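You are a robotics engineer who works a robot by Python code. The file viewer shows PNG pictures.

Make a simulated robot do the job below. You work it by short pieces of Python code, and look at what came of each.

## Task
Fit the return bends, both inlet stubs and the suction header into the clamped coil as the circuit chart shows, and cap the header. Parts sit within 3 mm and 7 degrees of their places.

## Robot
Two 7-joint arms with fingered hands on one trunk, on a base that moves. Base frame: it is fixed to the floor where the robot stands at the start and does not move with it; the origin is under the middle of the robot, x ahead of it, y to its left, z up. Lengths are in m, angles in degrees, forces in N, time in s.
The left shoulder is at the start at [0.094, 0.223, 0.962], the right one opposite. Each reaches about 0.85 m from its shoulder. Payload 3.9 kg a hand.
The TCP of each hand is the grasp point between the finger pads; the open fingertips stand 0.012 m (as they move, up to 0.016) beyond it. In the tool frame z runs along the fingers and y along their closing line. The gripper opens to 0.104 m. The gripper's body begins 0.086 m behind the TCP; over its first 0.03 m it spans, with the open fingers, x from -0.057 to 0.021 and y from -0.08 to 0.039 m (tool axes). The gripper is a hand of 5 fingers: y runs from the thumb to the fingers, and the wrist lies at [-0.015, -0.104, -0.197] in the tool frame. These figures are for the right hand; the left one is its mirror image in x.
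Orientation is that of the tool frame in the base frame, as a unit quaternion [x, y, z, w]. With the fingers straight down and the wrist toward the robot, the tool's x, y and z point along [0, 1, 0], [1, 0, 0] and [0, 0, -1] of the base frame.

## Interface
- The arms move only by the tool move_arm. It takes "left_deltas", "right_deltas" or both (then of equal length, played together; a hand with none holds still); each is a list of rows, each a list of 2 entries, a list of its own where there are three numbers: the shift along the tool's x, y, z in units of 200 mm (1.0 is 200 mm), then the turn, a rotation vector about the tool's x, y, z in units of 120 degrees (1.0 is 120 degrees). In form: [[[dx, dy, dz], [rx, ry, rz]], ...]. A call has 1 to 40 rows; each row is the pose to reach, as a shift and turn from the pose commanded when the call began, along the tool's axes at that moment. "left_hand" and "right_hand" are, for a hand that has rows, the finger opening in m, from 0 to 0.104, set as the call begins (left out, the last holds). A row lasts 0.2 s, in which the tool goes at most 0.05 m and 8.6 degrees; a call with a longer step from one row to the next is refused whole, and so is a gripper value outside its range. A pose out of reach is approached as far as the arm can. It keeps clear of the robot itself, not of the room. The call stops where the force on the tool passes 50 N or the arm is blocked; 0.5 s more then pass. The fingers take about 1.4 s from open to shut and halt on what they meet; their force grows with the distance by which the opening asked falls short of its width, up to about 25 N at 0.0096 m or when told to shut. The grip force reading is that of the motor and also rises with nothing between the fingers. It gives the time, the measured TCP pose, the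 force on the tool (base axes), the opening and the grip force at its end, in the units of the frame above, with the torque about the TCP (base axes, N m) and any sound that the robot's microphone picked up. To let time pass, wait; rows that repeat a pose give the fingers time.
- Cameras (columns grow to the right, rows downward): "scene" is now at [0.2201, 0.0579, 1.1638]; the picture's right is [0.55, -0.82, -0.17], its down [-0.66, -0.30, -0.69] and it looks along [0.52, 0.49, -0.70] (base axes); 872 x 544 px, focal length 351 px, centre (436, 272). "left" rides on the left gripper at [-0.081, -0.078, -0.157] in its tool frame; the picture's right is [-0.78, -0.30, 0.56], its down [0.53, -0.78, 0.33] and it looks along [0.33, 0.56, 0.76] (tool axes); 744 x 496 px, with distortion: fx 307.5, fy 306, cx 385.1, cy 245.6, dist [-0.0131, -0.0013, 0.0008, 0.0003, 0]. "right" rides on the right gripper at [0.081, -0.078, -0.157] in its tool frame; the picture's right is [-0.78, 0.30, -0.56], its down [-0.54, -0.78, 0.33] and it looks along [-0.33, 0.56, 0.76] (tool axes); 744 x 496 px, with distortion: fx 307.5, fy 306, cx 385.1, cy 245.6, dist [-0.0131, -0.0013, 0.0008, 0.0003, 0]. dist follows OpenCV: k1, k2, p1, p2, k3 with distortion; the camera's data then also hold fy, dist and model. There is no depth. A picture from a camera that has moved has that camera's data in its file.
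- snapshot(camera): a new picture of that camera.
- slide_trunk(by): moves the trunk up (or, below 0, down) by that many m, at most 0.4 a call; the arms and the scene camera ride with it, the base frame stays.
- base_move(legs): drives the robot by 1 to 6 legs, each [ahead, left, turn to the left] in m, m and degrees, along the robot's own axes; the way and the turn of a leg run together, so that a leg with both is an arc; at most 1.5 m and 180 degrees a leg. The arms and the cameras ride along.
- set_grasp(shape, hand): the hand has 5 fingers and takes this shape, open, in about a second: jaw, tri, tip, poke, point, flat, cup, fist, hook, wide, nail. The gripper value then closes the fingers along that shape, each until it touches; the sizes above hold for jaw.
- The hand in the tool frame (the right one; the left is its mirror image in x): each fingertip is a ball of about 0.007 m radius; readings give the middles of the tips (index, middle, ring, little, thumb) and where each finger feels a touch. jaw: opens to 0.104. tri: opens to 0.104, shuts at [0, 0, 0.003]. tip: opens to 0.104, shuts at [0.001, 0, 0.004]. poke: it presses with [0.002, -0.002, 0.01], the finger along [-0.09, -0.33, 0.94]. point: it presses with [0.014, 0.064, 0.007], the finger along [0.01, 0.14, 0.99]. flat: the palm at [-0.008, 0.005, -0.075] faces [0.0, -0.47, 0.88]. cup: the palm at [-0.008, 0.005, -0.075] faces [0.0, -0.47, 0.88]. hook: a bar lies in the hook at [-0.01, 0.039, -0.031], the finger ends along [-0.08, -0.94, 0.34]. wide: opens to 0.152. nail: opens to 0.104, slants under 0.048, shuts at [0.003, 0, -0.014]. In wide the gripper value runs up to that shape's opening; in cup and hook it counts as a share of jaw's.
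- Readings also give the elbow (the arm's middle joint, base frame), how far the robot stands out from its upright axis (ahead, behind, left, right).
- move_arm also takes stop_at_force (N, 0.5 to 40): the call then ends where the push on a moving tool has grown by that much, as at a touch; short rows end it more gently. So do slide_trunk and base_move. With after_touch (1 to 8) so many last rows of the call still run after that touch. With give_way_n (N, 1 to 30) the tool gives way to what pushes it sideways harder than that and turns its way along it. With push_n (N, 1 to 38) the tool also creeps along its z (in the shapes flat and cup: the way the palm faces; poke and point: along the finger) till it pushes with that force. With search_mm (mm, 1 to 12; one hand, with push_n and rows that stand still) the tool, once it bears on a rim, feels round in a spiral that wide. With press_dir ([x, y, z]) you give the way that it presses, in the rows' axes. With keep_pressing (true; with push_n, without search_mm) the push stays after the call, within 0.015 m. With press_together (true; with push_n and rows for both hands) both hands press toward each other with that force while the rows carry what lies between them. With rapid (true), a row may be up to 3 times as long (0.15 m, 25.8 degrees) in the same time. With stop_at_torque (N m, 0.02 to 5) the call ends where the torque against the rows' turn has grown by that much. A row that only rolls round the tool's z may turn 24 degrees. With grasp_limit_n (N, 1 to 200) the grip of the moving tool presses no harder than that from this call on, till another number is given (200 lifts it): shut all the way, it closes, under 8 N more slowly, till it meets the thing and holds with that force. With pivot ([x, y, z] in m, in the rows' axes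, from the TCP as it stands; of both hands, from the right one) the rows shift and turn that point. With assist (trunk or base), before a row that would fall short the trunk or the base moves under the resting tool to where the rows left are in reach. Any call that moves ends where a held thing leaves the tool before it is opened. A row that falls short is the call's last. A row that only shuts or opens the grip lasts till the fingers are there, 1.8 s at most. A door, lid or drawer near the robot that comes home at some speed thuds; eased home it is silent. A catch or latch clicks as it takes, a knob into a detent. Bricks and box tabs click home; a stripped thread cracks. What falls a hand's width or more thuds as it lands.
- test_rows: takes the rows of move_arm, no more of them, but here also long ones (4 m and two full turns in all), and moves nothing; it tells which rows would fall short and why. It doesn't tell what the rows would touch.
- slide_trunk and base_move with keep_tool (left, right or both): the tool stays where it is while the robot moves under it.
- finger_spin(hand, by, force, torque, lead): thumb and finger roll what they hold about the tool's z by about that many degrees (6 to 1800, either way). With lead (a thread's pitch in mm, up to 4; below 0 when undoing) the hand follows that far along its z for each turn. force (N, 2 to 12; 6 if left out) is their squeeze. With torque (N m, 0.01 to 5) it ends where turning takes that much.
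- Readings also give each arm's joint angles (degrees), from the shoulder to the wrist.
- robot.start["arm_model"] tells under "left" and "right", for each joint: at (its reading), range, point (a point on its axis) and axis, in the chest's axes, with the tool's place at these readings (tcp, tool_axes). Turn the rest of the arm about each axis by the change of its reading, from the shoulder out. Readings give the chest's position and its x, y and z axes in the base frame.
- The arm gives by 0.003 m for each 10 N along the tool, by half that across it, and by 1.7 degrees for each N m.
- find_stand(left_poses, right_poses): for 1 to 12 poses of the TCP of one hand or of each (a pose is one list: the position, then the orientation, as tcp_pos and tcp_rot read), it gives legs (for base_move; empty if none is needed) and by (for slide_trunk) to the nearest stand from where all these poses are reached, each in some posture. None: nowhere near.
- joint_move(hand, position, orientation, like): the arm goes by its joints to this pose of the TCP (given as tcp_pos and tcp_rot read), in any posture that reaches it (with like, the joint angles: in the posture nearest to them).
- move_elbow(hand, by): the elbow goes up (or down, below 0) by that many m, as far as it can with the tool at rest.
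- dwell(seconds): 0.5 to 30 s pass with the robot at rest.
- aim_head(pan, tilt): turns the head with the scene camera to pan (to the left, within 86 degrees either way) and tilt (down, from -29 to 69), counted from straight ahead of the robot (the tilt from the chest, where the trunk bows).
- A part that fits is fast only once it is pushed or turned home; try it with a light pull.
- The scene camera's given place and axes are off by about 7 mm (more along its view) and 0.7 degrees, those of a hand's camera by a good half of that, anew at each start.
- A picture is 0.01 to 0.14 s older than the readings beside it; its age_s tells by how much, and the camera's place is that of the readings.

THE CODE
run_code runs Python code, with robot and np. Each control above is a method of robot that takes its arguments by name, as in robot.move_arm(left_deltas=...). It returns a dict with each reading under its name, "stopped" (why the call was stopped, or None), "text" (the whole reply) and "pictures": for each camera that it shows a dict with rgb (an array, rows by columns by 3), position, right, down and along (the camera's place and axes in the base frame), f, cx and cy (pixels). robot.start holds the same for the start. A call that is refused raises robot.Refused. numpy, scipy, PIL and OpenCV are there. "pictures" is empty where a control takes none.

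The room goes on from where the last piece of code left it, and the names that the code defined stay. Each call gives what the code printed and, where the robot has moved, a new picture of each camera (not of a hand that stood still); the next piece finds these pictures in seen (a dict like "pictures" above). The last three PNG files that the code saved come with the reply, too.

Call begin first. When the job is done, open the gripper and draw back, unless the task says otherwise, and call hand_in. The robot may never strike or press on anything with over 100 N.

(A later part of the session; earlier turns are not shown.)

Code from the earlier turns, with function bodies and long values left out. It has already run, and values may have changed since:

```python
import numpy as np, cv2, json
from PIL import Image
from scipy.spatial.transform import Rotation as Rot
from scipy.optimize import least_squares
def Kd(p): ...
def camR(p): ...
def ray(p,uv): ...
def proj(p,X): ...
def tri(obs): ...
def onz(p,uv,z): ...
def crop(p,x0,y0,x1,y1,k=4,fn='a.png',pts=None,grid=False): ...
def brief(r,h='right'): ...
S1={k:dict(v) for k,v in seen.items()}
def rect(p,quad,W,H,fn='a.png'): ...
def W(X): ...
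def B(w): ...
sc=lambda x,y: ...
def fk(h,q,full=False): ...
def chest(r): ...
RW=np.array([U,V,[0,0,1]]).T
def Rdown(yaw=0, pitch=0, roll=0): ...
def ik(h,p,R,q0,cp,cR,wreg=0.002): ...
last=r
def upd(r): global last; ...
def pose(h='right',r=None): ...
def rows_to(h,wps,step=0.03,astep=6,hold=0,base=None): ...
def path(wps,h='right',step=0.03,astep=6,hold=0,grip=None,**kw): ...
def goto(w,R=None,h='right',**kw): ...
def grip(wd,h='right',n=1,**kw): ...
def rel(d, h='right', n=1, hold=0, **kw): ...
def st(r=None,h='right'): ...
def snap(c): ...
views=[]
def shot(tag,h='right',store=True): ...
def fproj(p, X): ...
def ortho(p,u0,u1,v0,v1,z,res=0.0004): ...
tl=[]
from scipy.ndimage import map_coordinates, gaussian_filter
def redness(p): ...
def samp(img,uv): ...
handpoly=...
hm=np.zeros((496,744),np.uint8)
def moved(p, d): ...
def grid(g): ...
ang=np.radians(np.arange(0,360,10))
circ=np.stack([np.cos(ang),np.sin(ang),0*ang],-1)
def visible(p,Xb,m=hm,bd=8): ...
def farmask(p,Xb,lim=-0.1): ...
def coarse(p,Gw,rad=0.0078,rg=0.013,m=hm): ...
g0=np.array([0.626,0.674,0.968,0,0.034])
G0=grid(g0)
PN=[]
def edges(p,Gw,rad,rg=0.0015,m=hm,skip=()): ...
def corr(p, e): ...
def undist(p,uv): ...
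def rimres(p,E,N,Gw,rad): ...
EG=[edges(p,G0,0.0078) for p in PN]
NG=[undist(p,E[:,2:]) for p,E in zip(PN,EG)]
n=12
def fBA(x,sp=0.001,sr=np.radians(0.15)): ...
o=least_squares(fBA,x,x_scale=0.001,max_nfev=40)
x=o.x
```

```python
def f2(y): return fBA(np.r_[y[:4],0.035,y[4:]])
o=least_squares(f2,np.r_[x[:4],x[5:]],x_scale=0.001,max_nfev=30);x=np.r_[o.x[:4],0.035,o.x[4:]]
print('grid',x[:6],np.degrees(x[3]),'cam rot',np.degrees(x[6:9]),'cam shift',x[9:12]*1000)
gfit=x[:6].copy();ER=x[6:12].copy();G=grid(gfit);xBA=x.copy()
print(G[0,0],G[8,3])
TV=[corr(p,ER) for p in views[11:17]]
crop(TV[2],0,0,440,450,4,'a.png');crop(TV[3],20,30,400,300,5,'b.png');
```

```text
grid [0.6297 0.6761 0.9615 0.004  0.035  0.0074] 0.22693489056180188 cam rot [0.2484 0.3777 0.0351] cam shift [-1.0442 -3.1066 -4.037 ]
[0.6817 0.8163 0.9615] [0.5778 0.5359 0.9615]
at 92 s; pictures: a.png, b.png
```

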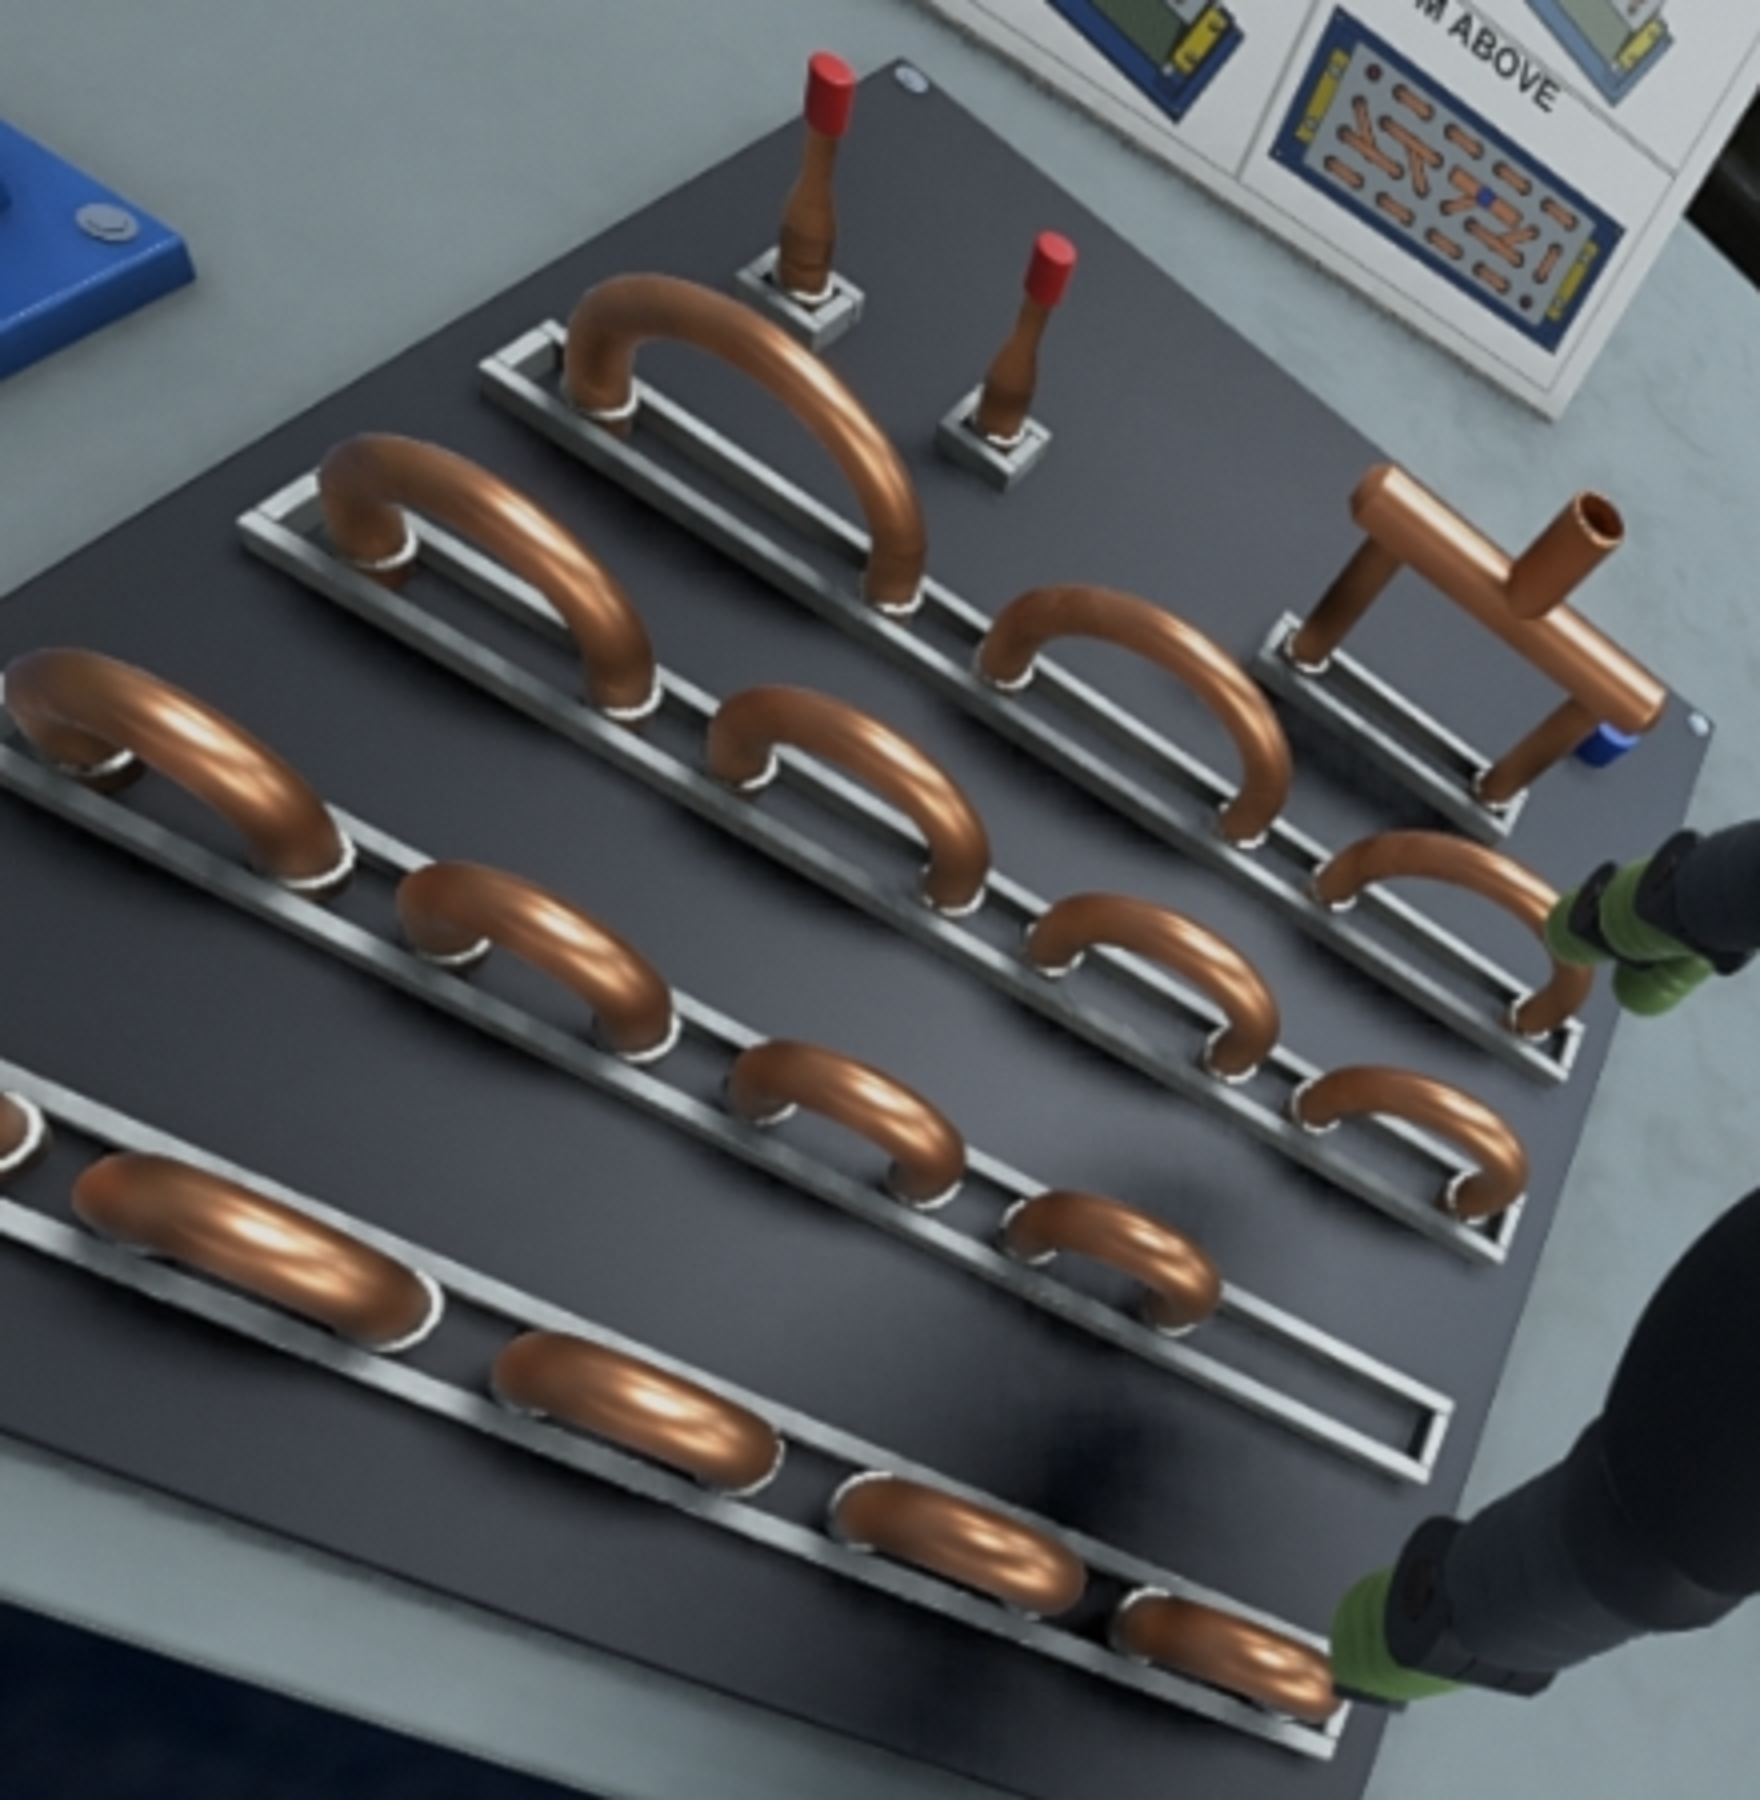

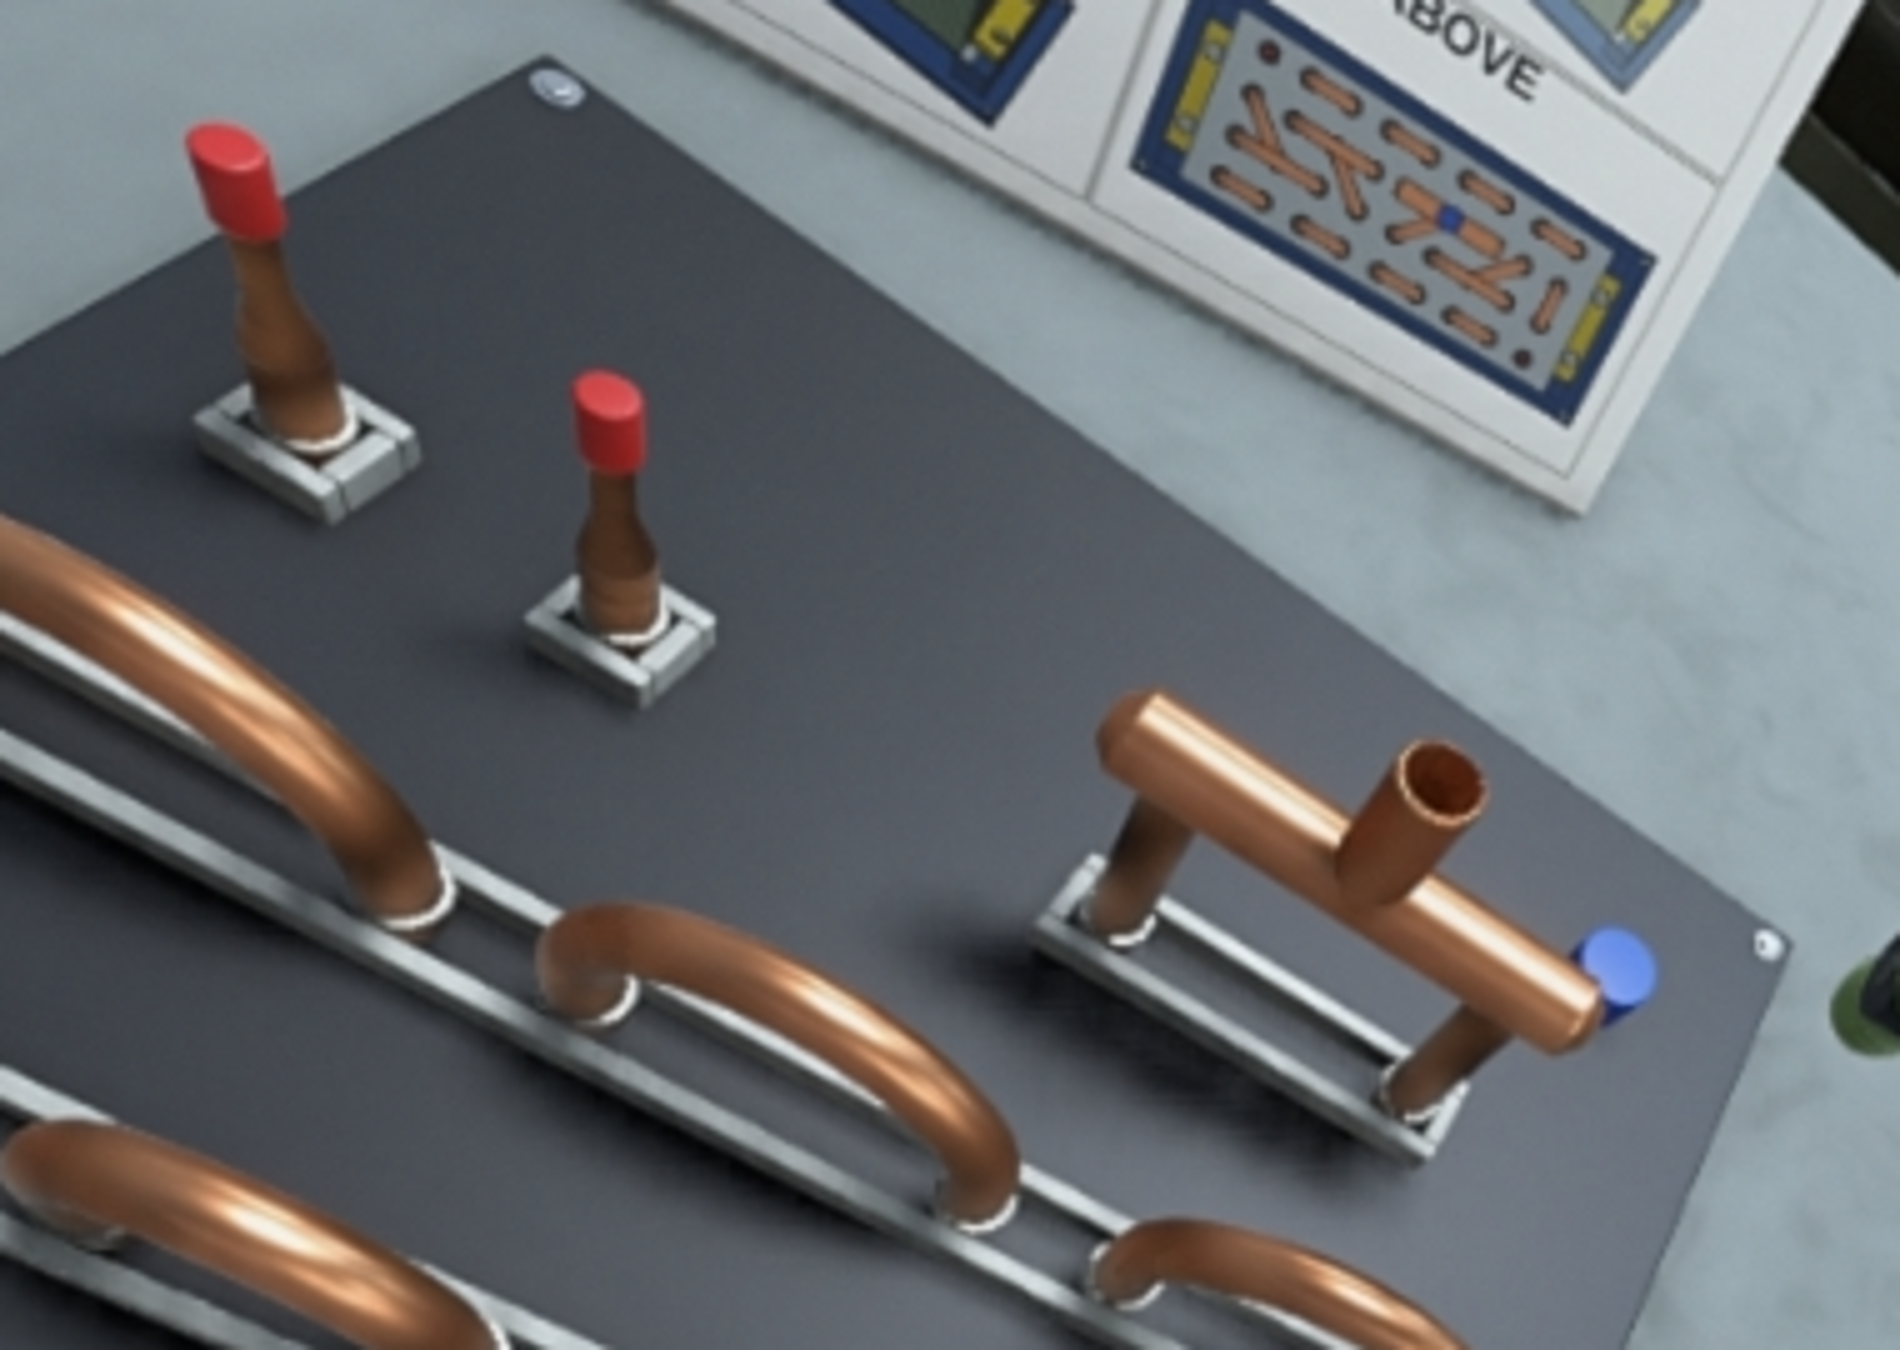

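```python
RB={'s':0.0175,'m':0.035*np.sqrt(2)/2,'l':0.035}
def bendline(R,leg=0.004,n=25):
    th=np.linspace(-np.pi/2,np.pi/2,n)
    C=np.stack([0*th,R*np.sin(th),R*np.cos(th)-R],1);T=np.stack([0*th,np.cos(th),-np.sin(th)],1)
    ls=np.arange(0.002,leg+1e-9,0.002)
    for sg in(-1,1):
        C=np.vstack([C,[(0,sg*R,-R-l) for l in ls]]) if len(ls) else C;T=np.vstack([T,[(0,0,-sg)]*len(ls)]) if len(ls) else T
    return C,T
def Rp(a): return RW@Rot.from_euler('z',a[2]).as_matrix()@Rot.from_euler('xy',a[:2]).as_matrix()
def place(x,C,T):
    R=Rp(x[3:6]);return B(x[:3])+C@R.T,T@R.T
def sil(p,C,T):
    d=C-p['position'];d/=np.linalg.norm(d,axis=-1,keepdims=True);n=np.cross(T,d);sn=np.linalg.norm(n,axis=-1);n=n/sn[...,None]
    return np.concatenate([C,C]),np.concatenate([n,-n]),np.concatenate([sn,sn])
def inside(p,uv,m):
    x=uv[...,0];y=uv[...,1];H,Wd=p['rgb'].shape[:2]
    ok=(x>3)&(x<Wd-4)&(y>3)&(y<H-4)
    if m is not None: ok&=m[np.clip(y,0,H-1).astype(int),np.clip(x,0,Wd-1).astype(int)]==0
    return ok
def tscore(p,x,C,T,r,O,m=hm):
    Cw,Tw=place(x,C,T);c,n,sn=sil(p,Cw,Tw);red=redness(p)
    if not visible(p,Cw[len(C)//2-2],m,3): return 0
    a=fproj(p,c+n*(r-0.001)+O[:,None]);b=fproj(p,c+n*(r+0.001)+O[:,None])
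    return (np.clip(samp(red,a)-samp(red,b),-0.2,0.25)*(inside(p,a,m)&(sn>0.4))).sum(1)
def tedges(p,x,C,T,r,rg,m=hm,thr=0.08):
    Cw,Tw=place(x,C,T);c,n,sn=sil(p,Cw,Tw);red=redness(p);t=np.arange(-rg,rg+1e-9,0.0001)
    if ((Cw-p['position'])@camR(p))[:,2].min()<0.02: return np.zeros((0,4))
    rr=np.concatenate([r,r]) if np.ndim(r) else np.full(len(c),r)
    P3=c[:,None]+n[:,None]*(rr[:,None]+t)[:,:,None];d=0.0004
    a=fproj(p,P3-n[:,None]*d);b=fproj(p,P3+n[:,None]*d);g=samp(red,a)-samp(red,b);k=g.argmax(1);I=np.arange(len(c))
    uv=fproj(p,P3[I,k]);ok=(k>0)&(k<len(t)-1)&(g.max(1)>thr)&(sn>0.35)&inside(p,uv,m)
    ok&=samp(red,fproj(p,P3[I,k]+n*0.001))<0.5*samp(red,fproj(p,P3[I,k]-n*0.001))
    return np.c_[I%len(C),np.where(I<len(C),1,-1),uv][ok]
def tres(p,x,C,T,r,E,N):
    Cw,Tw=place(x,C,T);i=E[:,0].astype(int);v=N@camR(p).T;n=np.cross(Tw[i],v);n/=np.linalg.norm(n,axis=1)[:,None]
    return ((p['position']-Cw[i])*n).sum(1)*E[:,1]-(r[i] if np.ndim(r) else r)
def tfit(ps,x0,C,T,r,rgs=(0.002,0.0012,0.0008),prior=(0.01,0.01,0.01,0.1,0.1,0.1),ms=None,freer=False):
    x=np.r_[x0,0];ms=ms or [hm]*len(ps);prior=np.r_[prior,0.001 if freer else 1e-6]
    for rg in rgs:
        Es=[tedges(p,x,C,T,r+x[6],rg,m) for p,m in zip(ps,ms)];use=[(p,E,undist(p,E[:,2:])) for p,E in zip(ps,Es) if len(E)>5]
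        if not use: return x,None,Es
        def f(y):
            rr=np.concatenate([tres(p,y,C,T,r+y[6],E,N) for p,E,N in use])/0.0003
            return np.r_[np.sign(rr)*np.sqrt(2*(np.sqrt(1+rr*rr)-1)),(y-np.r_[x0,0])/prior]
        x=least_squares(f,x,x_scale=np.r_[[0.001]*3,[0.03]*3,0.001]).x
    return x,[(len(E),round(1000*np.median(abs(tres(p,x,C,T,r+x[6],E,N))),2)) for p,E,N in use],Es
rt=0.00476
init={}
for k in range(5): init['s%d'%k]=(0.562,0.394-0.06*k,0.80)
for k in range(4): init['s%d'%(5+k)]=(0.624,0.393-0.059*k,0.80)
for k in range(4): init['m%d'%k]=(0.688,0.386-0.076*k,0.807)
for k in range(3): init['l%d'%k]=(0.75,0.372-0.097*k,0.817)
gg=np.arange(-0.016,0.0161,0.002);O=np.array([(a,b,c) for a in gg for b in gg for c in gg[2:-2]])
parts={}
for nme,w in init.items():
    C,T=bendline(RB[nme[0]]);x0=np.r_[w,0,0,0]
    scv=sum(tscore(p,x0,C,T,rt,B(O)) for p in TV);x0[:3]+=O[scv.argmax()]
    x,info,_=tfit(TV,x0,C,T,rt,freer=True);parts[nme]=x[:6]
    print(nme,x[:3],np.degrees(x[3:6]).round(1),round((rt+x[6])*1000,2),info)
```

```text
s0 [0.5582 0.39   0.827 ] [ 1.4  4.5 -2.6] 5.29 [(35, np.float64(0.25)), (30, np.float64(0.32)), (21, np.float64(0.19))]
s1 [0.5561 0.3249 0.8043] [ 0.   0.7 -0.5] 5.58 [(28, np.float64(0.34)), (34, np.float64(0.27)), (36, np.float64(0.13)), (28, np.float64(0.4))]
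s2 [0.5562 0.2656 0.8072] [-1.2 -0.5 -0.7] 5.48 [(20, np.float64(0.57)), (35, np.float64(0.38)), (31, np.float64(0.18)), (33, np.float64(0.32))]
s3 [0.5564 0.2065 0.8106] [-3.  -0.1 -0. ] 5.37 [(27, np.float64(0.42)), (31, np.float64(0.15)), (36, np.float64(0.21))]
s4 [0.5571 0.1491 0.7992] [ 1.  -0.7  1.6] 5.47 [(12, np.float64(0.21)), (31, np.float64(0.17))]
s5 [0.6156 0.3849 0.8087] [ 3.7 -1.  -1.4] 5.53 [(26, np.float64(0.33)), (34, np.float64(0.25)), (35, np.float64(0.15)), (32, np.float64(0.27))]
s6 [0.6162 0.3271 0.8073] [-1.4 -0.  -0.2] 5.69 [(32, np.float64(0.3)), (31, np.float64(0.26)), (36, np.float64(0.12)), (22, np.float64(0.35))]
s7 [0.6157 0.2673 0.81  ] [-1.6 -1.6 -0.4] 5.51 [(13, np.float64(0.23)), (24, np.float64(0.47)), (36, np.float64(0.14)), (36, np.float64(0.12)), (33, np.float64(0.29))]
s8 [0.6157 0.2066 0.8102] [-1.6 -4.3  0.3] 5.45 [(21, np.float64(0.28)), (6, np.float64(0.35)), (31, np.float64(0.19)), (38, np.float64(0.2)), (26, np.float64(0.45))]
m0 [0.6769 0.3781 0.8139] [ 2.7  3.4 -0.6] 5.54 [(26, np.float64(0.31)), (44, np.float64(0.2)), (55, np.float64(0.22)), (11, np.float64(0.22)), (28, np.float64(0.51))]
m1 [0.6762 0.3023 0.815 ] [ 4.8 -0.2 -0.9] 5.42 [(14, np.float64(0.37)), (31, np.float64(0.32)), (53, np.float64(0.2)), (21, np.float64(0.39)), (34, np.float64(0.2)), (23, np.float64(0.39))]
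m2 [0.6764 0.2299 0.8152] [-1.4 -1.1 -0.6] 5.28 [(28, np.float64(0.26)), (48, np.float64(0.23)), (24, np.float64(0.45)), (32, np.float64(0.17)), (15, np.float64(0.33))]
m3 [0.6769 0.1538 0.8153] [1.7 2.5 0.3] 5.24 [(38, np.float64(0.3)), (32, np.float64(0.24)), (25, np.float64(0.31)), (23, np.float64(0.49))]
l0 [0.7359 0.3655 0.8254] [ 3.1 -0.4 -0.3] 5.45 [(17, np.float64(0.33)), (41, np.float64(0.33)), (49, np.float64(0.23)), (37, np.float64(0.3)), (30, np.float64(0.28)), (30, np.float64(0.25))]
l1 [0.7362 0.2673 0.8255] [ 0.2 -0.4  0.2] 5.37 [(14, np.float64(0.31)), (31, np.float64(0.27)), (47, np.float64(0.17)), (38, np.float64(0.31)), (34, np.float64(0.25)), (37, np.float64(0.28))]
l2 [0.7365 0.1659 0.8255] [1.9 0.1 0.1] 5.36 [(6, np.float64(0.67)), (21, np.float64(0.26)), (36, np.float64(0.2)), (24, np.float64(0.23)), (13, np.float64(0.57))]
at 92 s; pictures: none, as the robot has not moved
```

```python
def overlay(p,items,box,k=5,fn='a.png'):
    c=crop(p,*box,k,None)
    for x,C,T,r in items:
        Cw,Tw=place(x,C,T);cc,n,sn=sil(p,Cw,Tw);rr=np.concatenate([r,r])[:,None] if np.ndim(r) else r
        for q in fproj(p,cc+n*rr):
            if np.isfinite(q).all() and abs(q).max()<5000: cv2.circle(c,(int(round((q[0]-box[0]+.5)*k-.5)),int(round((q[1]-box[1]+.5)*k-.5))),1,(0,255,0),-1)
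    if fn: Image.fromarray(c).save(fn)
    return c
it=[(x,*bendline(RB[n[0]]),0.005) for n,x in parts.items()]
overlay(TV[2],it,(0,100,360,450),5,'a.png');overlay(TV[5],it,(30,150,340,496),5,'b.png');
```

```text
at 92 s; pictures: a.png, b.png
```

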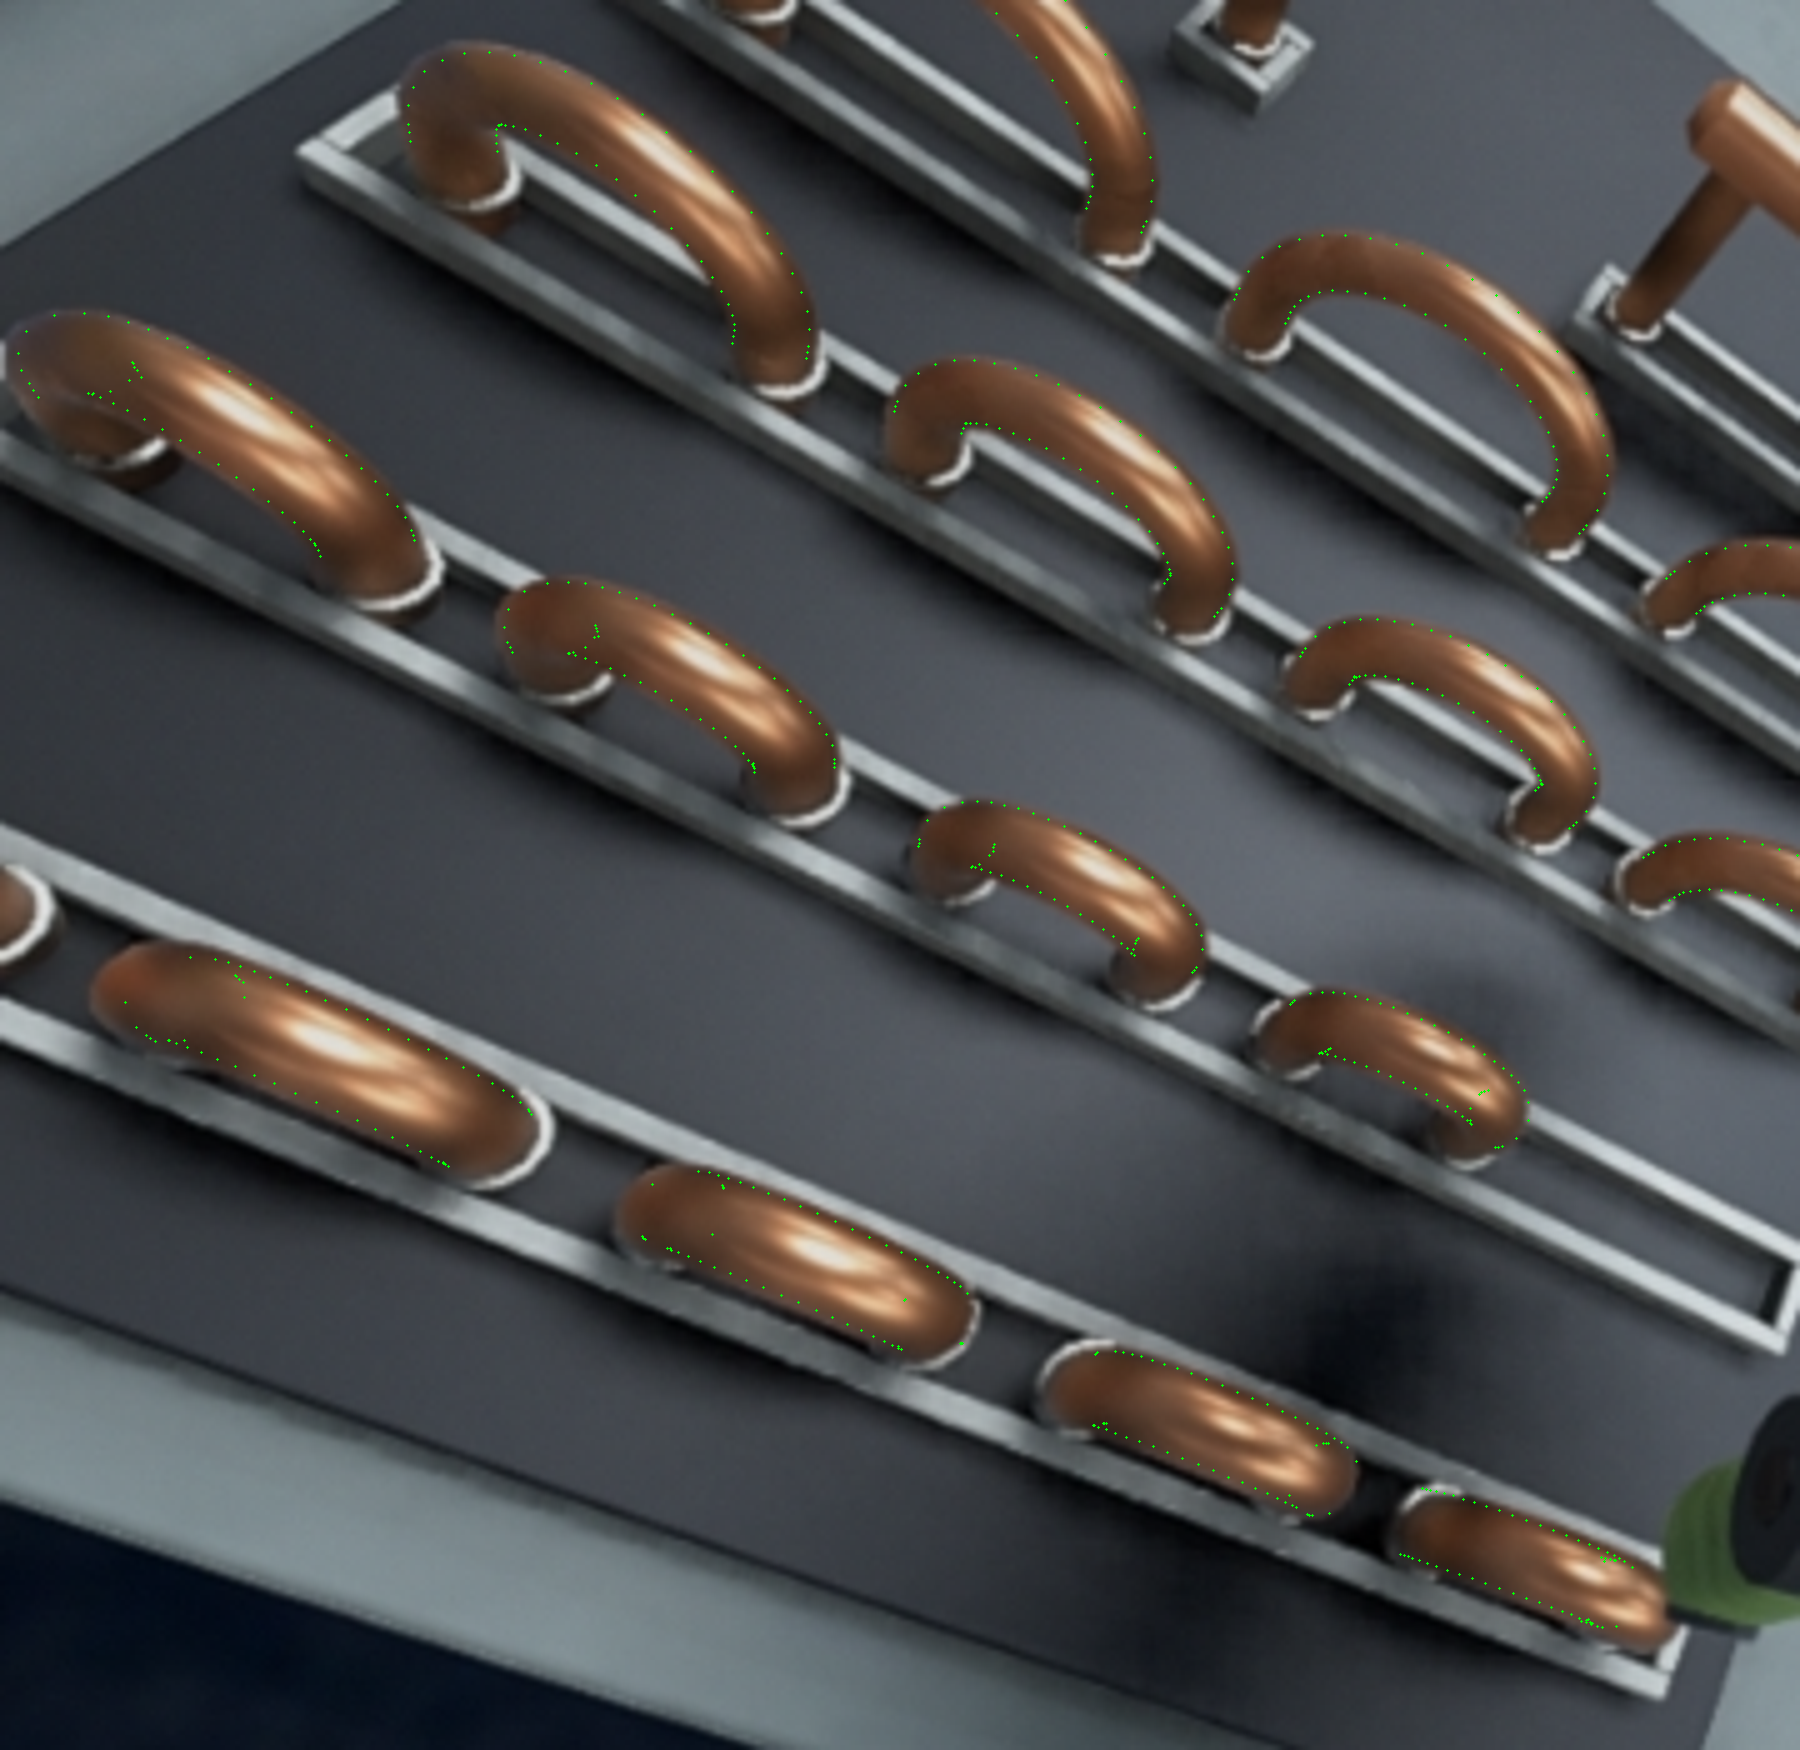

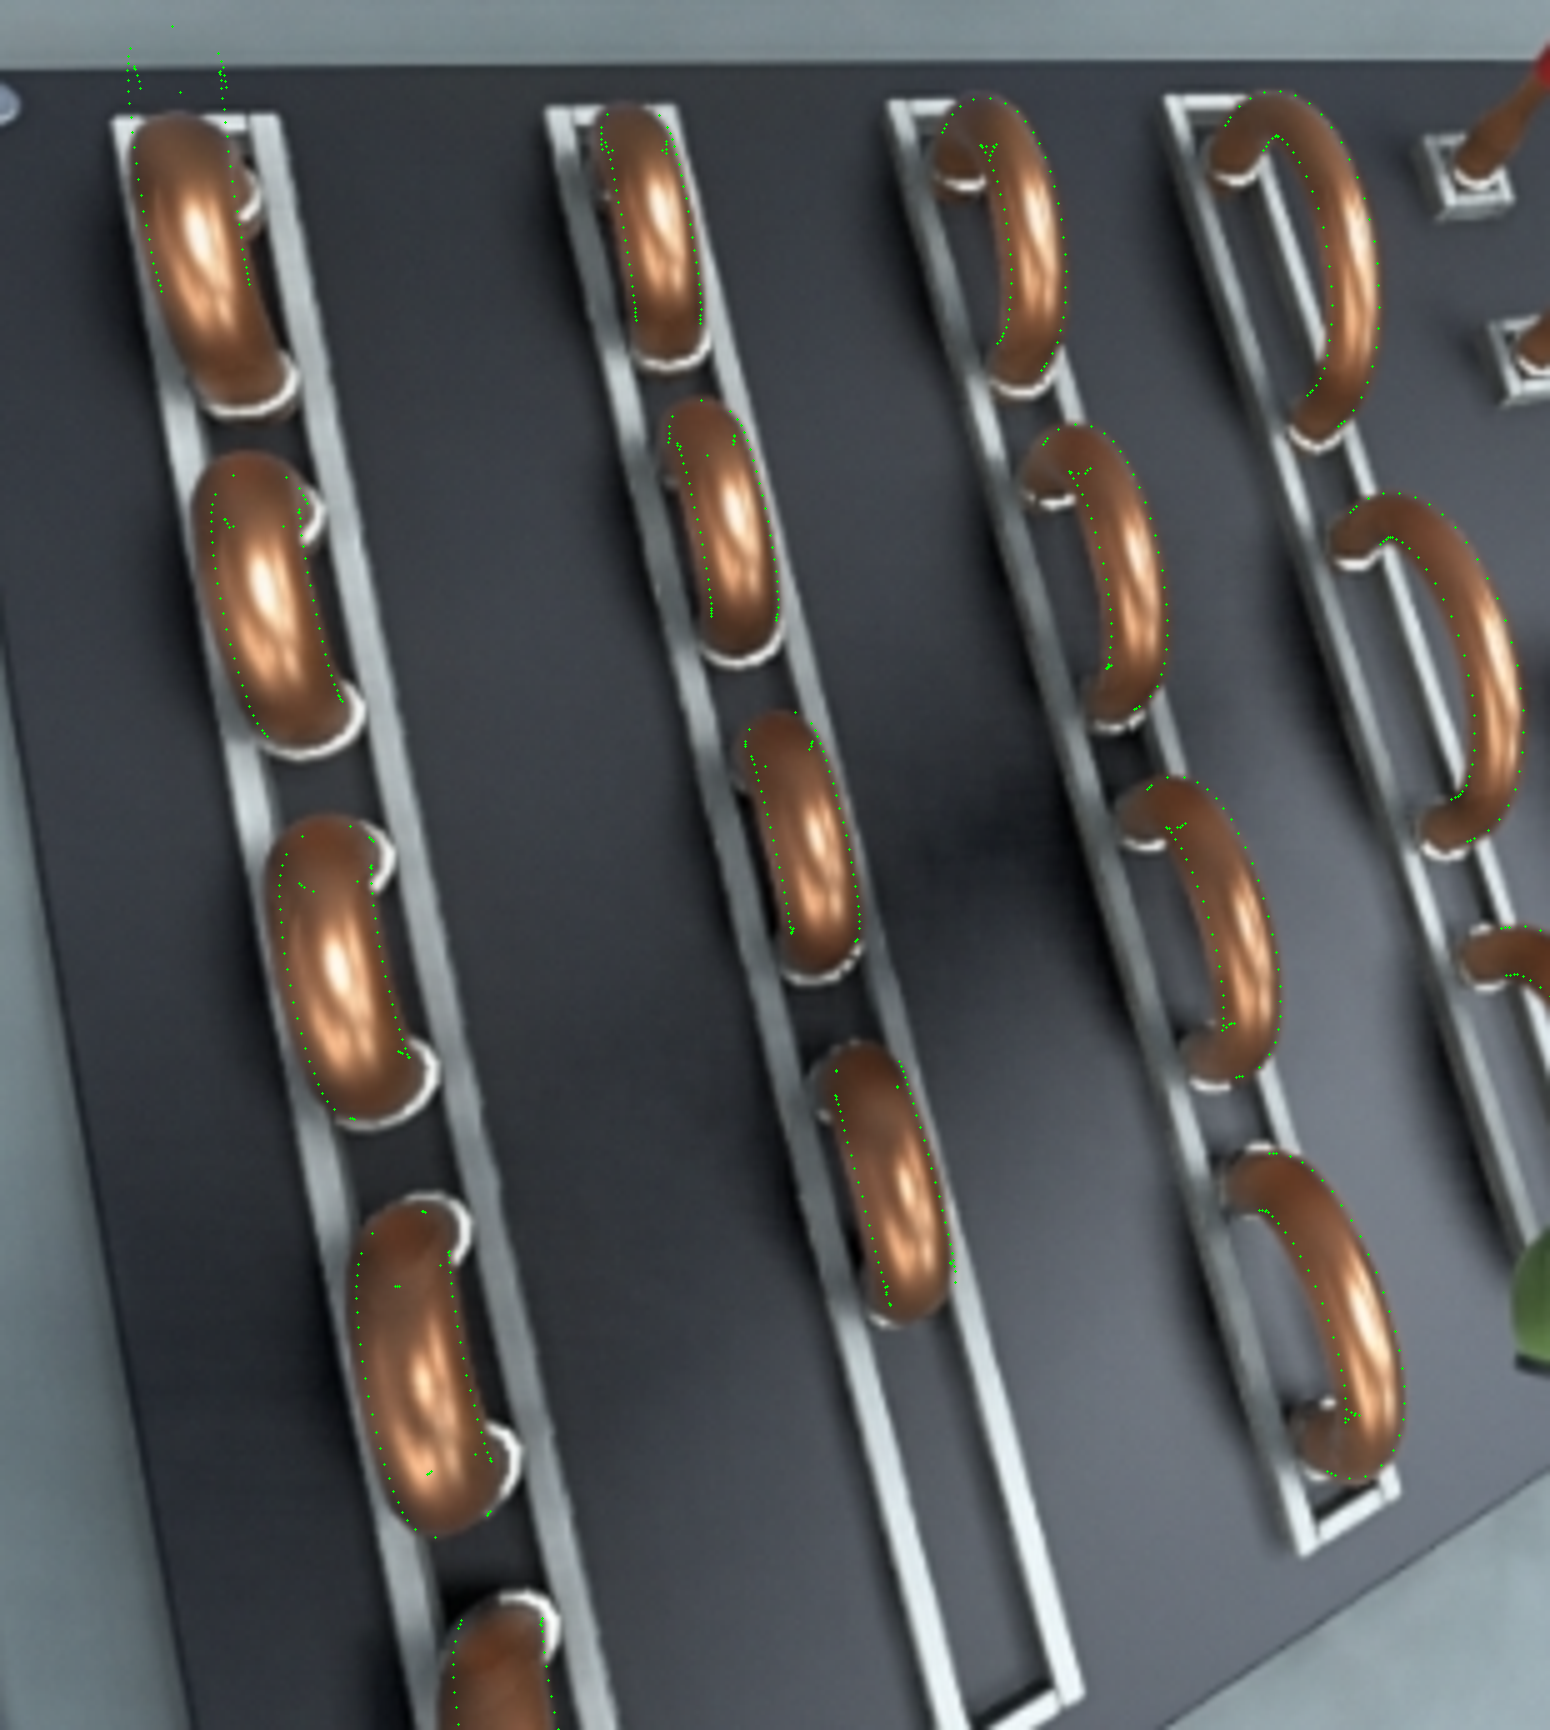

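```python
def bendC(R,leg=0.005,ds=0.0007):
    n=int(np.pi*R/ds)|1;th=np.linspace(-np.pi/2,np.pi/2,n)
    C=np.stack([0*th,R*np.sin(th),R*np.cos(th)-R],1);ls=np.arange(ds,leg,ds)
    return np.vstack([[(0,-R,-R-l) for l in ls[::-1]],C,[(0,R,-R-l) for l in ls]])
def raydist(o,v,Cw):
    d=Cw-o;a=v@d.T;return np.sqrt(np.maximum((d*d).sum(1)[None]-a*a,0))
def outline(p,Cw,r,ends=None):
    o=p['position'];r=np.broadcast_to(r,len(Cw));d=Cw-o;d=d/np.linalg.norm(d,axis=1)[:,None]
    e1=np.cross(d,p['down']);e1/=np.linalg.norm(e1,axis=1)[:,None];e2=np.cross(d,e1)
    a=np.radians(np.arange(0,360,7.5));n=e1[:,None]*np.cos(a)[None,:,None]+e2[:,None]*np.sin(a)[None,:,None]
    idx=np.repeat(np.arange(len(Cw)),len(a));n=n.reshape(-1,3);Q=Cw[idx]+n*r[idx,None]
    v=Q-o;v/=np.linalg.norm(v,axis=1)[:,None];D=raydist(o,v,Cw)-r
    ok=D.min(1)>-0.00002
    ok&=~np.isin(idx,[0,len(Cw)-1] if ends is None else ends)
    Q,n,idx=Q[ok],n[ok],idx[ok]
    _,k=np.unique(np.round(fproj(p,Q)/1.5),axis=0,return_index=True)
    return Q[k],n[k],idx[k]
def oedges(p,Cw,r,rg,m,thr=0.08,ends=None,feat=None):
    if ((Cw-p['position'])@camR(p))[:,2].min()<0.03 or not inside(p,fproj(p,Cw),m).any(): return np.zeros((0,2))
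    Q,n,idx=outline(p,Cw,r,ends);red=(feat or redness)(p);t=np.arange(-rg,rg+1e-9,0.0001);d=0.0004
    P3=Q[:,None]+n[:,None]*t[None,:,None]
    g=samp(red,fproj(p,P3-n[:,None]*d))-samp(red,fproj(p,P3+n[:,None]*d));k=g.argmax(1);I=np.arange(len(Q));X=P3[I,k];uv=fproj(p,X)
    ok=(k>0)&(k<len(t)-1)&(g.max(1)>thr)&inside(p,uv,m)
    ok&=samp(red,fproj(p,X+n*0.001))<0.5*samp(red,fproj(p,X-n*0.001))
    return uv[ok]
def put(x,C): return B(x[:3])+C@Rp(x[3:6]).T
def ofit(ps,x0,C,r,rgs=(0.0025,0.0015,0.001),prior=(0.01,0.01,0.01,0.1,0.1,0.1),ms=None,xs=None,ends=None,feat=None):
    x=np.array(x0 if xs is None else xs,float);ms=ms or [hm]*len(ps);prior=np.array(prior)
    for rg in rgs:
        Es=[oedges(p,put(x,C),r,rg,m,ends=ends,feat=feat) for p,m in zip(ps,ms)];use=[(p['position'],ray(p,E)[1]) for p,E in zip(ps,Es) if len(E)>5]
        if not use: return x,None,Es
        def rs(y):
            Cw=put(y,C);return [(raydist(o,v,Cw)-r).min(1) for o,v in use]
        def f(y):
            rr=np.concatenate(rs(y))/0.0003
            return np.r_[0.5*np.sign(rr)*np.sqrt(2*(np.sqrt(1+rr*rr)-1)),(y-x0)/prior]
        x=least_squares(f,x,x_scale=np.r_[[0.001]*3,[0.03]*3],max_nfev=15).x
    return x,[(len(a),float(round(1000*np.median(abs(a)),2))) for a in rs(x)],Es
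def ovl(p,items,box,k=5,fn='a.png',pts=None):
    box=[int(b) for b in box];c=crop(p,*box,k,None)
    def dr(uv,col):
        for q in uv:
            if np.isfinite(q).all() and abs(q).max()<5000: cv2.circle(c,(int(round((q[0]-box[0]+.5)*k-.5)),int(round((q[1]-box[1]+.5)*k-.5))),1,col,-1)
    for Cw,r in items: dr(fproj(p,outline(p,Cw,r)[0]),(0,255,0))
    if pts is not None: dr(np.reshape(pts,(-1,2)),(255,0,255))
    if fn: Image.fromarray(c).save(fn)
    return c
rt=0.0055;CB={k:bendC(R) for k,R in RB.items()}
parts['s0'][:3]=(0.5562,0.386,0.808)
for nme in parts:
    x0=np.r_[parts[nme][:2],0.7905+RB[nme[0]],0,0,0]
    x,info,_=ofit(TV,x0,CB[nme[0]],rt,prior=(0.01,0.01,0.0003,0.003,0.05,0.02));parts[nme]=x
    print(nme,x[:3],np.degrees(x[3:6]).round(1),info)
print('screw BL',[ (W(a),b) for a,b in [tri([(TV[2],(227.3,19.0)),(TV[3],(131.0,47.0)),(TV[4],(154,133))])]])
print('corner BL',[ (W(a),b) for a,b in [tri([(TV[2],(224.3,14.3)),(TV[3],(128.5,40.6)),(TV[4],(152,127))])]])
```

```text
s0 [0.556  0.3864 0.8079] [ 0.   0.2 -0.5] [(61, 0.48), (118, 0.21), (68, 0.42)]
s1 [0.556  0.3265 0.8076] [ 0.  -0.4 -0.5] [(45, 0.73), (101, 0.21), (120, 0.15), (79, 0.35)]
s2 [0.5561 0.2662 0.8078] [ 0.  -0.6 -0.2] [(15, 0.75), (82, 0.44), (118, 0.17), (88, 0.3)]
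s3 [0.5562 0.2064 0.808 ] [ 0.  -1.1 -0.4] [(58, 0.62), (87, 0.32), (103, 0.27)]
s4 [0.5566 0.147  0.808 ] [-0.  -2.   1.6] [(13, 0.64), (59, 0.16), (22, 0.16)]
s5 [0.6159 0.3861 0.8077] [-0.   1.6 -0.3] [(49, 0.47), (92, 0.21), (99, 0.17), (57, 0.53)]
s6 [0.6161 0.3264 0.808 ] [ 0.   0.5 -0.4] [(44, 0.52), (86, 0.24), (93, 0.19), (61, 0.52)]
s7 [0.6158 0.2663 0.8088] [ 0.   0.1 -0.3] [(16, 0.25), (56, 0.63), (92, 0.22), (113, 0.22), (75, 0.28)]
s8 [0.6159 0.2064 0.8084] [ 0.  -0.9  0. ] [(19, 0.47), (70, 0.46), (108, 0.17), (88, 0.33)]
m0 [0.6766 0.3793 0.8147] [ 0.   2.2 -0.2] [(58, 0.38), (105, 0.23), (141, 0.24), (41, 0.11), (60, 0.59)]
m1 [0.6763 0.3043 0.8153] [ 0.   1.4 -0.5] [(26, 0.56), (87, 0.33), (130, 0.24), (124, 0.53), (132, 0.2), (67, 0.47)]
m2 [0.6764 0.2293 0.8154] [ 0.  -0.5 -0.8] [(57, 0.36), (106, 0.39), (107, 0.43), (104, 0.27), (52, 0.55)]
m3 [0.6767 0.1541 0.8144] [-0.   0.5  0.2] [(66, 0.63), (94, 0.27), (96, 0.38), (89, 0.58)]
l0 [0.7357 0.3671 0.8259] [ 0.  -0.1 -0.1] [(36, 0.5), (117, 0.38), (176, 0.25), (152, 0.34), (143, 0.25), (89, 0.52)]
l1 [0.7362 0.2672 0.8255] [0.  0.3 0.3] [(20, 0.55), (59, 0.69), (123, 0.29), (160, 0.26), (128, 0.21), (100, 0.43)]
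l2 [0.7367 0.1671 0.8253] [0.  0.5 0.3] [(14, 0.87), (45, 0.6), (130, 0.16), (87, 0.22), (44, 0.61)]
screw BL [(array([0.9014, 0.4285, 0.7711]), [array([0.8, 0.7]), array([ 0.3, -0.1]), array([-1.4, -0.5])])]
corner BL [(array([0.9075, 0.4355, 0.7692]), [array([1.1, 0.7]), array([0.5, 0.6]), array([-1.9, -1. ])])]
at 92 s; pictures: none, as the robot has not moved
```

```python
for k in range(5): parts['s%d'%k]=np.array([0.5561,0.3864-0.06*k,0.808,0,0,0])
for k in range(4): parts['s%d'%(5+k)]=np.array([0.6160,0.3864-0.06*k,0.808,0,0,0])
for k in range(4): parts['m%d'%k]=np.array([0.6763,0.3793-0.075*k,0.8152,0,0,0])
for k in range(3): parts['l%d'%k]=np.array([0.7362,0.3671-0.1*k,0.8255,0,0,0])
for n_,o_ in dict(TL=[(221,209),(155,3)],TR=[(405,194),(362,125)],BL=[(241,340),(122,152)]).items(): print('chart',n_,W(tri([(S1['scene'],o_[0]),(S1['right'],o_[1])])[0]))
cp,cR=chest(last)
CAMT={'left':np.array([-0.081,-0.078,-0.157]),'right':np.array([0.081,-0.078,-0.157])}
def obs_pose(camw,tgtw,dtool,spin):
    d=B(np.array(tgtw)-camw);d/=np.linalg.norm(d);t=np.array(dtool,float);t/=np.linalg.norm(t)
    a=np.array([0,0,1.])-d*d[2];a/=np.linalg.norm(a);b=np.array([-1.,0,0]);b=b-t*(t@b);b/=np.linalg.norm(b)
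    R=np.array([d,a,np.cross(d,a)]).T@np.array([t,b,np.cross(t,b)])
    R=Rot.from_rotvec(d*np.radians(spin)).as_matrix()@R
    return B(camw)-R@CAMT['left'],R
ql=np.array(last['left_joint angles'])
for spin in(-150,-120,-90,-60,-30,0,30,60,90,120,150,180):
    p_,R_=obs_pose(np.array([0.60,1.0,1.07]),(0.63,0.72,0.98),(0,0.43,1),spin)
    q,e,m=ik('left',p_,R_,ql,cp,cR,0.02);pts=fk('left',q,True)[2]@cR.T+cp
    print(spin,'tcp',W(p_).round(3),'wrist',W(pts[5]).round(2),'elbow',W(pts[3]).round(2),np.round(q),round(e*1000),round(m))
```

```text
chart TL [0.8833 1.1366 1.0351]
chart TR [0.9927 0.742  1.0272]
chart BL [0.7406 1.1054 0.778 ]
-150 tcp [0.571 0.809 1.079] wrist [0.56 1.01 1.17] elbow [0.3  1.18 1.19] [-55. 110.  59. 111. 164. -61. 162.] 0 0
-120 tcp [0.544 0.816 1.047] wrist [0.52 1.02 1.14] elbow [0.27 1.19 1.2 ] [-40. 106.  37. 119. 159. -52. 130.] 0 5
-90 tcp [0.537 0.829 1.008] wrist [0.5  1.03 1.09] elbow [0.26 1.19 1.18] [-41. 102.  31. 121. 153. -44.  97.] 0 11
-60 tcp [0.551 0.842 0.97 ] wrist [0.51 1.05 1.05] elbow [0.23 1.16 0.98] [ 12.  60.  -6. 116. 111. -66.  92.] 0 28
-30 tcp [0.583 0.853 0.945] wrist [0.54 1.06 1.01] elbow [0.25 1.12 0.93] [ 15.  50.  -5. 106. 108. -68.  57.] 0 38
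0 tcp [0.625 0.86  0.94 ] wrist [0.58 1.07 0.99] elbow [0.29 1.09 0.91] [ 23.  42.  -6.  93. 108. -71.  22.] 0 44
30 tcp [0.664 0.859 0.954] wrist [0.63 1.08 1.  ] elbow [0.34 1.07 0.92] [ 34.  37.  -8.  82. 111. -76. -10.] 0 39
60 tcp [0.691 0.852 0.986] wrist [0.67 1.07 1.03] elbow [0.38 1.05 0.94] [ 44.  34. -11.  74. 115. -81. -39.] 0 34
90 tcp [0.699 0.84  1.026] wrist [0.69 1.06 1.08] elbow [0.41 1.05 0.96] [ 51.  33. -14.  72. 120. -85. -65.] 0 30
120 tcp [0.684 0.826 1.063] wrist [0.68 1.04 1.12] elbow [0.42 1.06 0.98] [ 55.  35. -17.  77. 124. -88. -88.] 0 27
150 tcp [0.652 0.815 1.088] wrist [0.65 1.03 1.16] elbow [0.41 1.08 0.99] [  55.   39.  -19.   87.  127.  -89. -110.] 0 26
180 tcp [0.611 0.809 1.094] wrist [0.61 1.02 1.18] elbow [0.38 1.1  0.99] [  52.   45.  -19.   99.  128.  -88. -134.] 0 27
at 92 s; pictures: none, as the robot has not moved
```

```python
upd(robot.set_grasp(shape='fist',hand='left'))
pL,RL=obs_pose(np.array([0.585,1.08,1.07]),(0.62,0.70,0.98),(-0.06,0.42,1),-45)
print(W(pL))
pI=B((0.45,1.0,1.14));q,e,m=ik('left',pI,RL,np.array([14,55,-5,110,110,-67,75.]),cp,cR,0.02);print(np.round(q),e,m)
try:
    upd(robot.joint_move(hand='left',position=list(pI),orientation=list(Rot.from_matrix(RL).as_quat()),like=list(q)));st(h='left');print(last['stopped'])
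except robot.Refused as e: print('refused',e)
upd(robot.aim_head(pan=5,tilt=42));
```

```text
[0.5428 0.9263 0.961 ]
[-14.  67.  52. 107. 138. -96.  79.] 9.148779947818525e-06 18.928132885434763
t 99.3 W [0.4488 0.9992 1.1402] pitch/roll/yaw [-91.6 -42.5  78.2] F [ 0.2  1.2 -0.5] T [0.02, 0.03, 0.01] w 0.0001 gf 0.0 q [ 67 110 -60 108 164 -78  49]
None
at 101 s; pictures: scene, left
```

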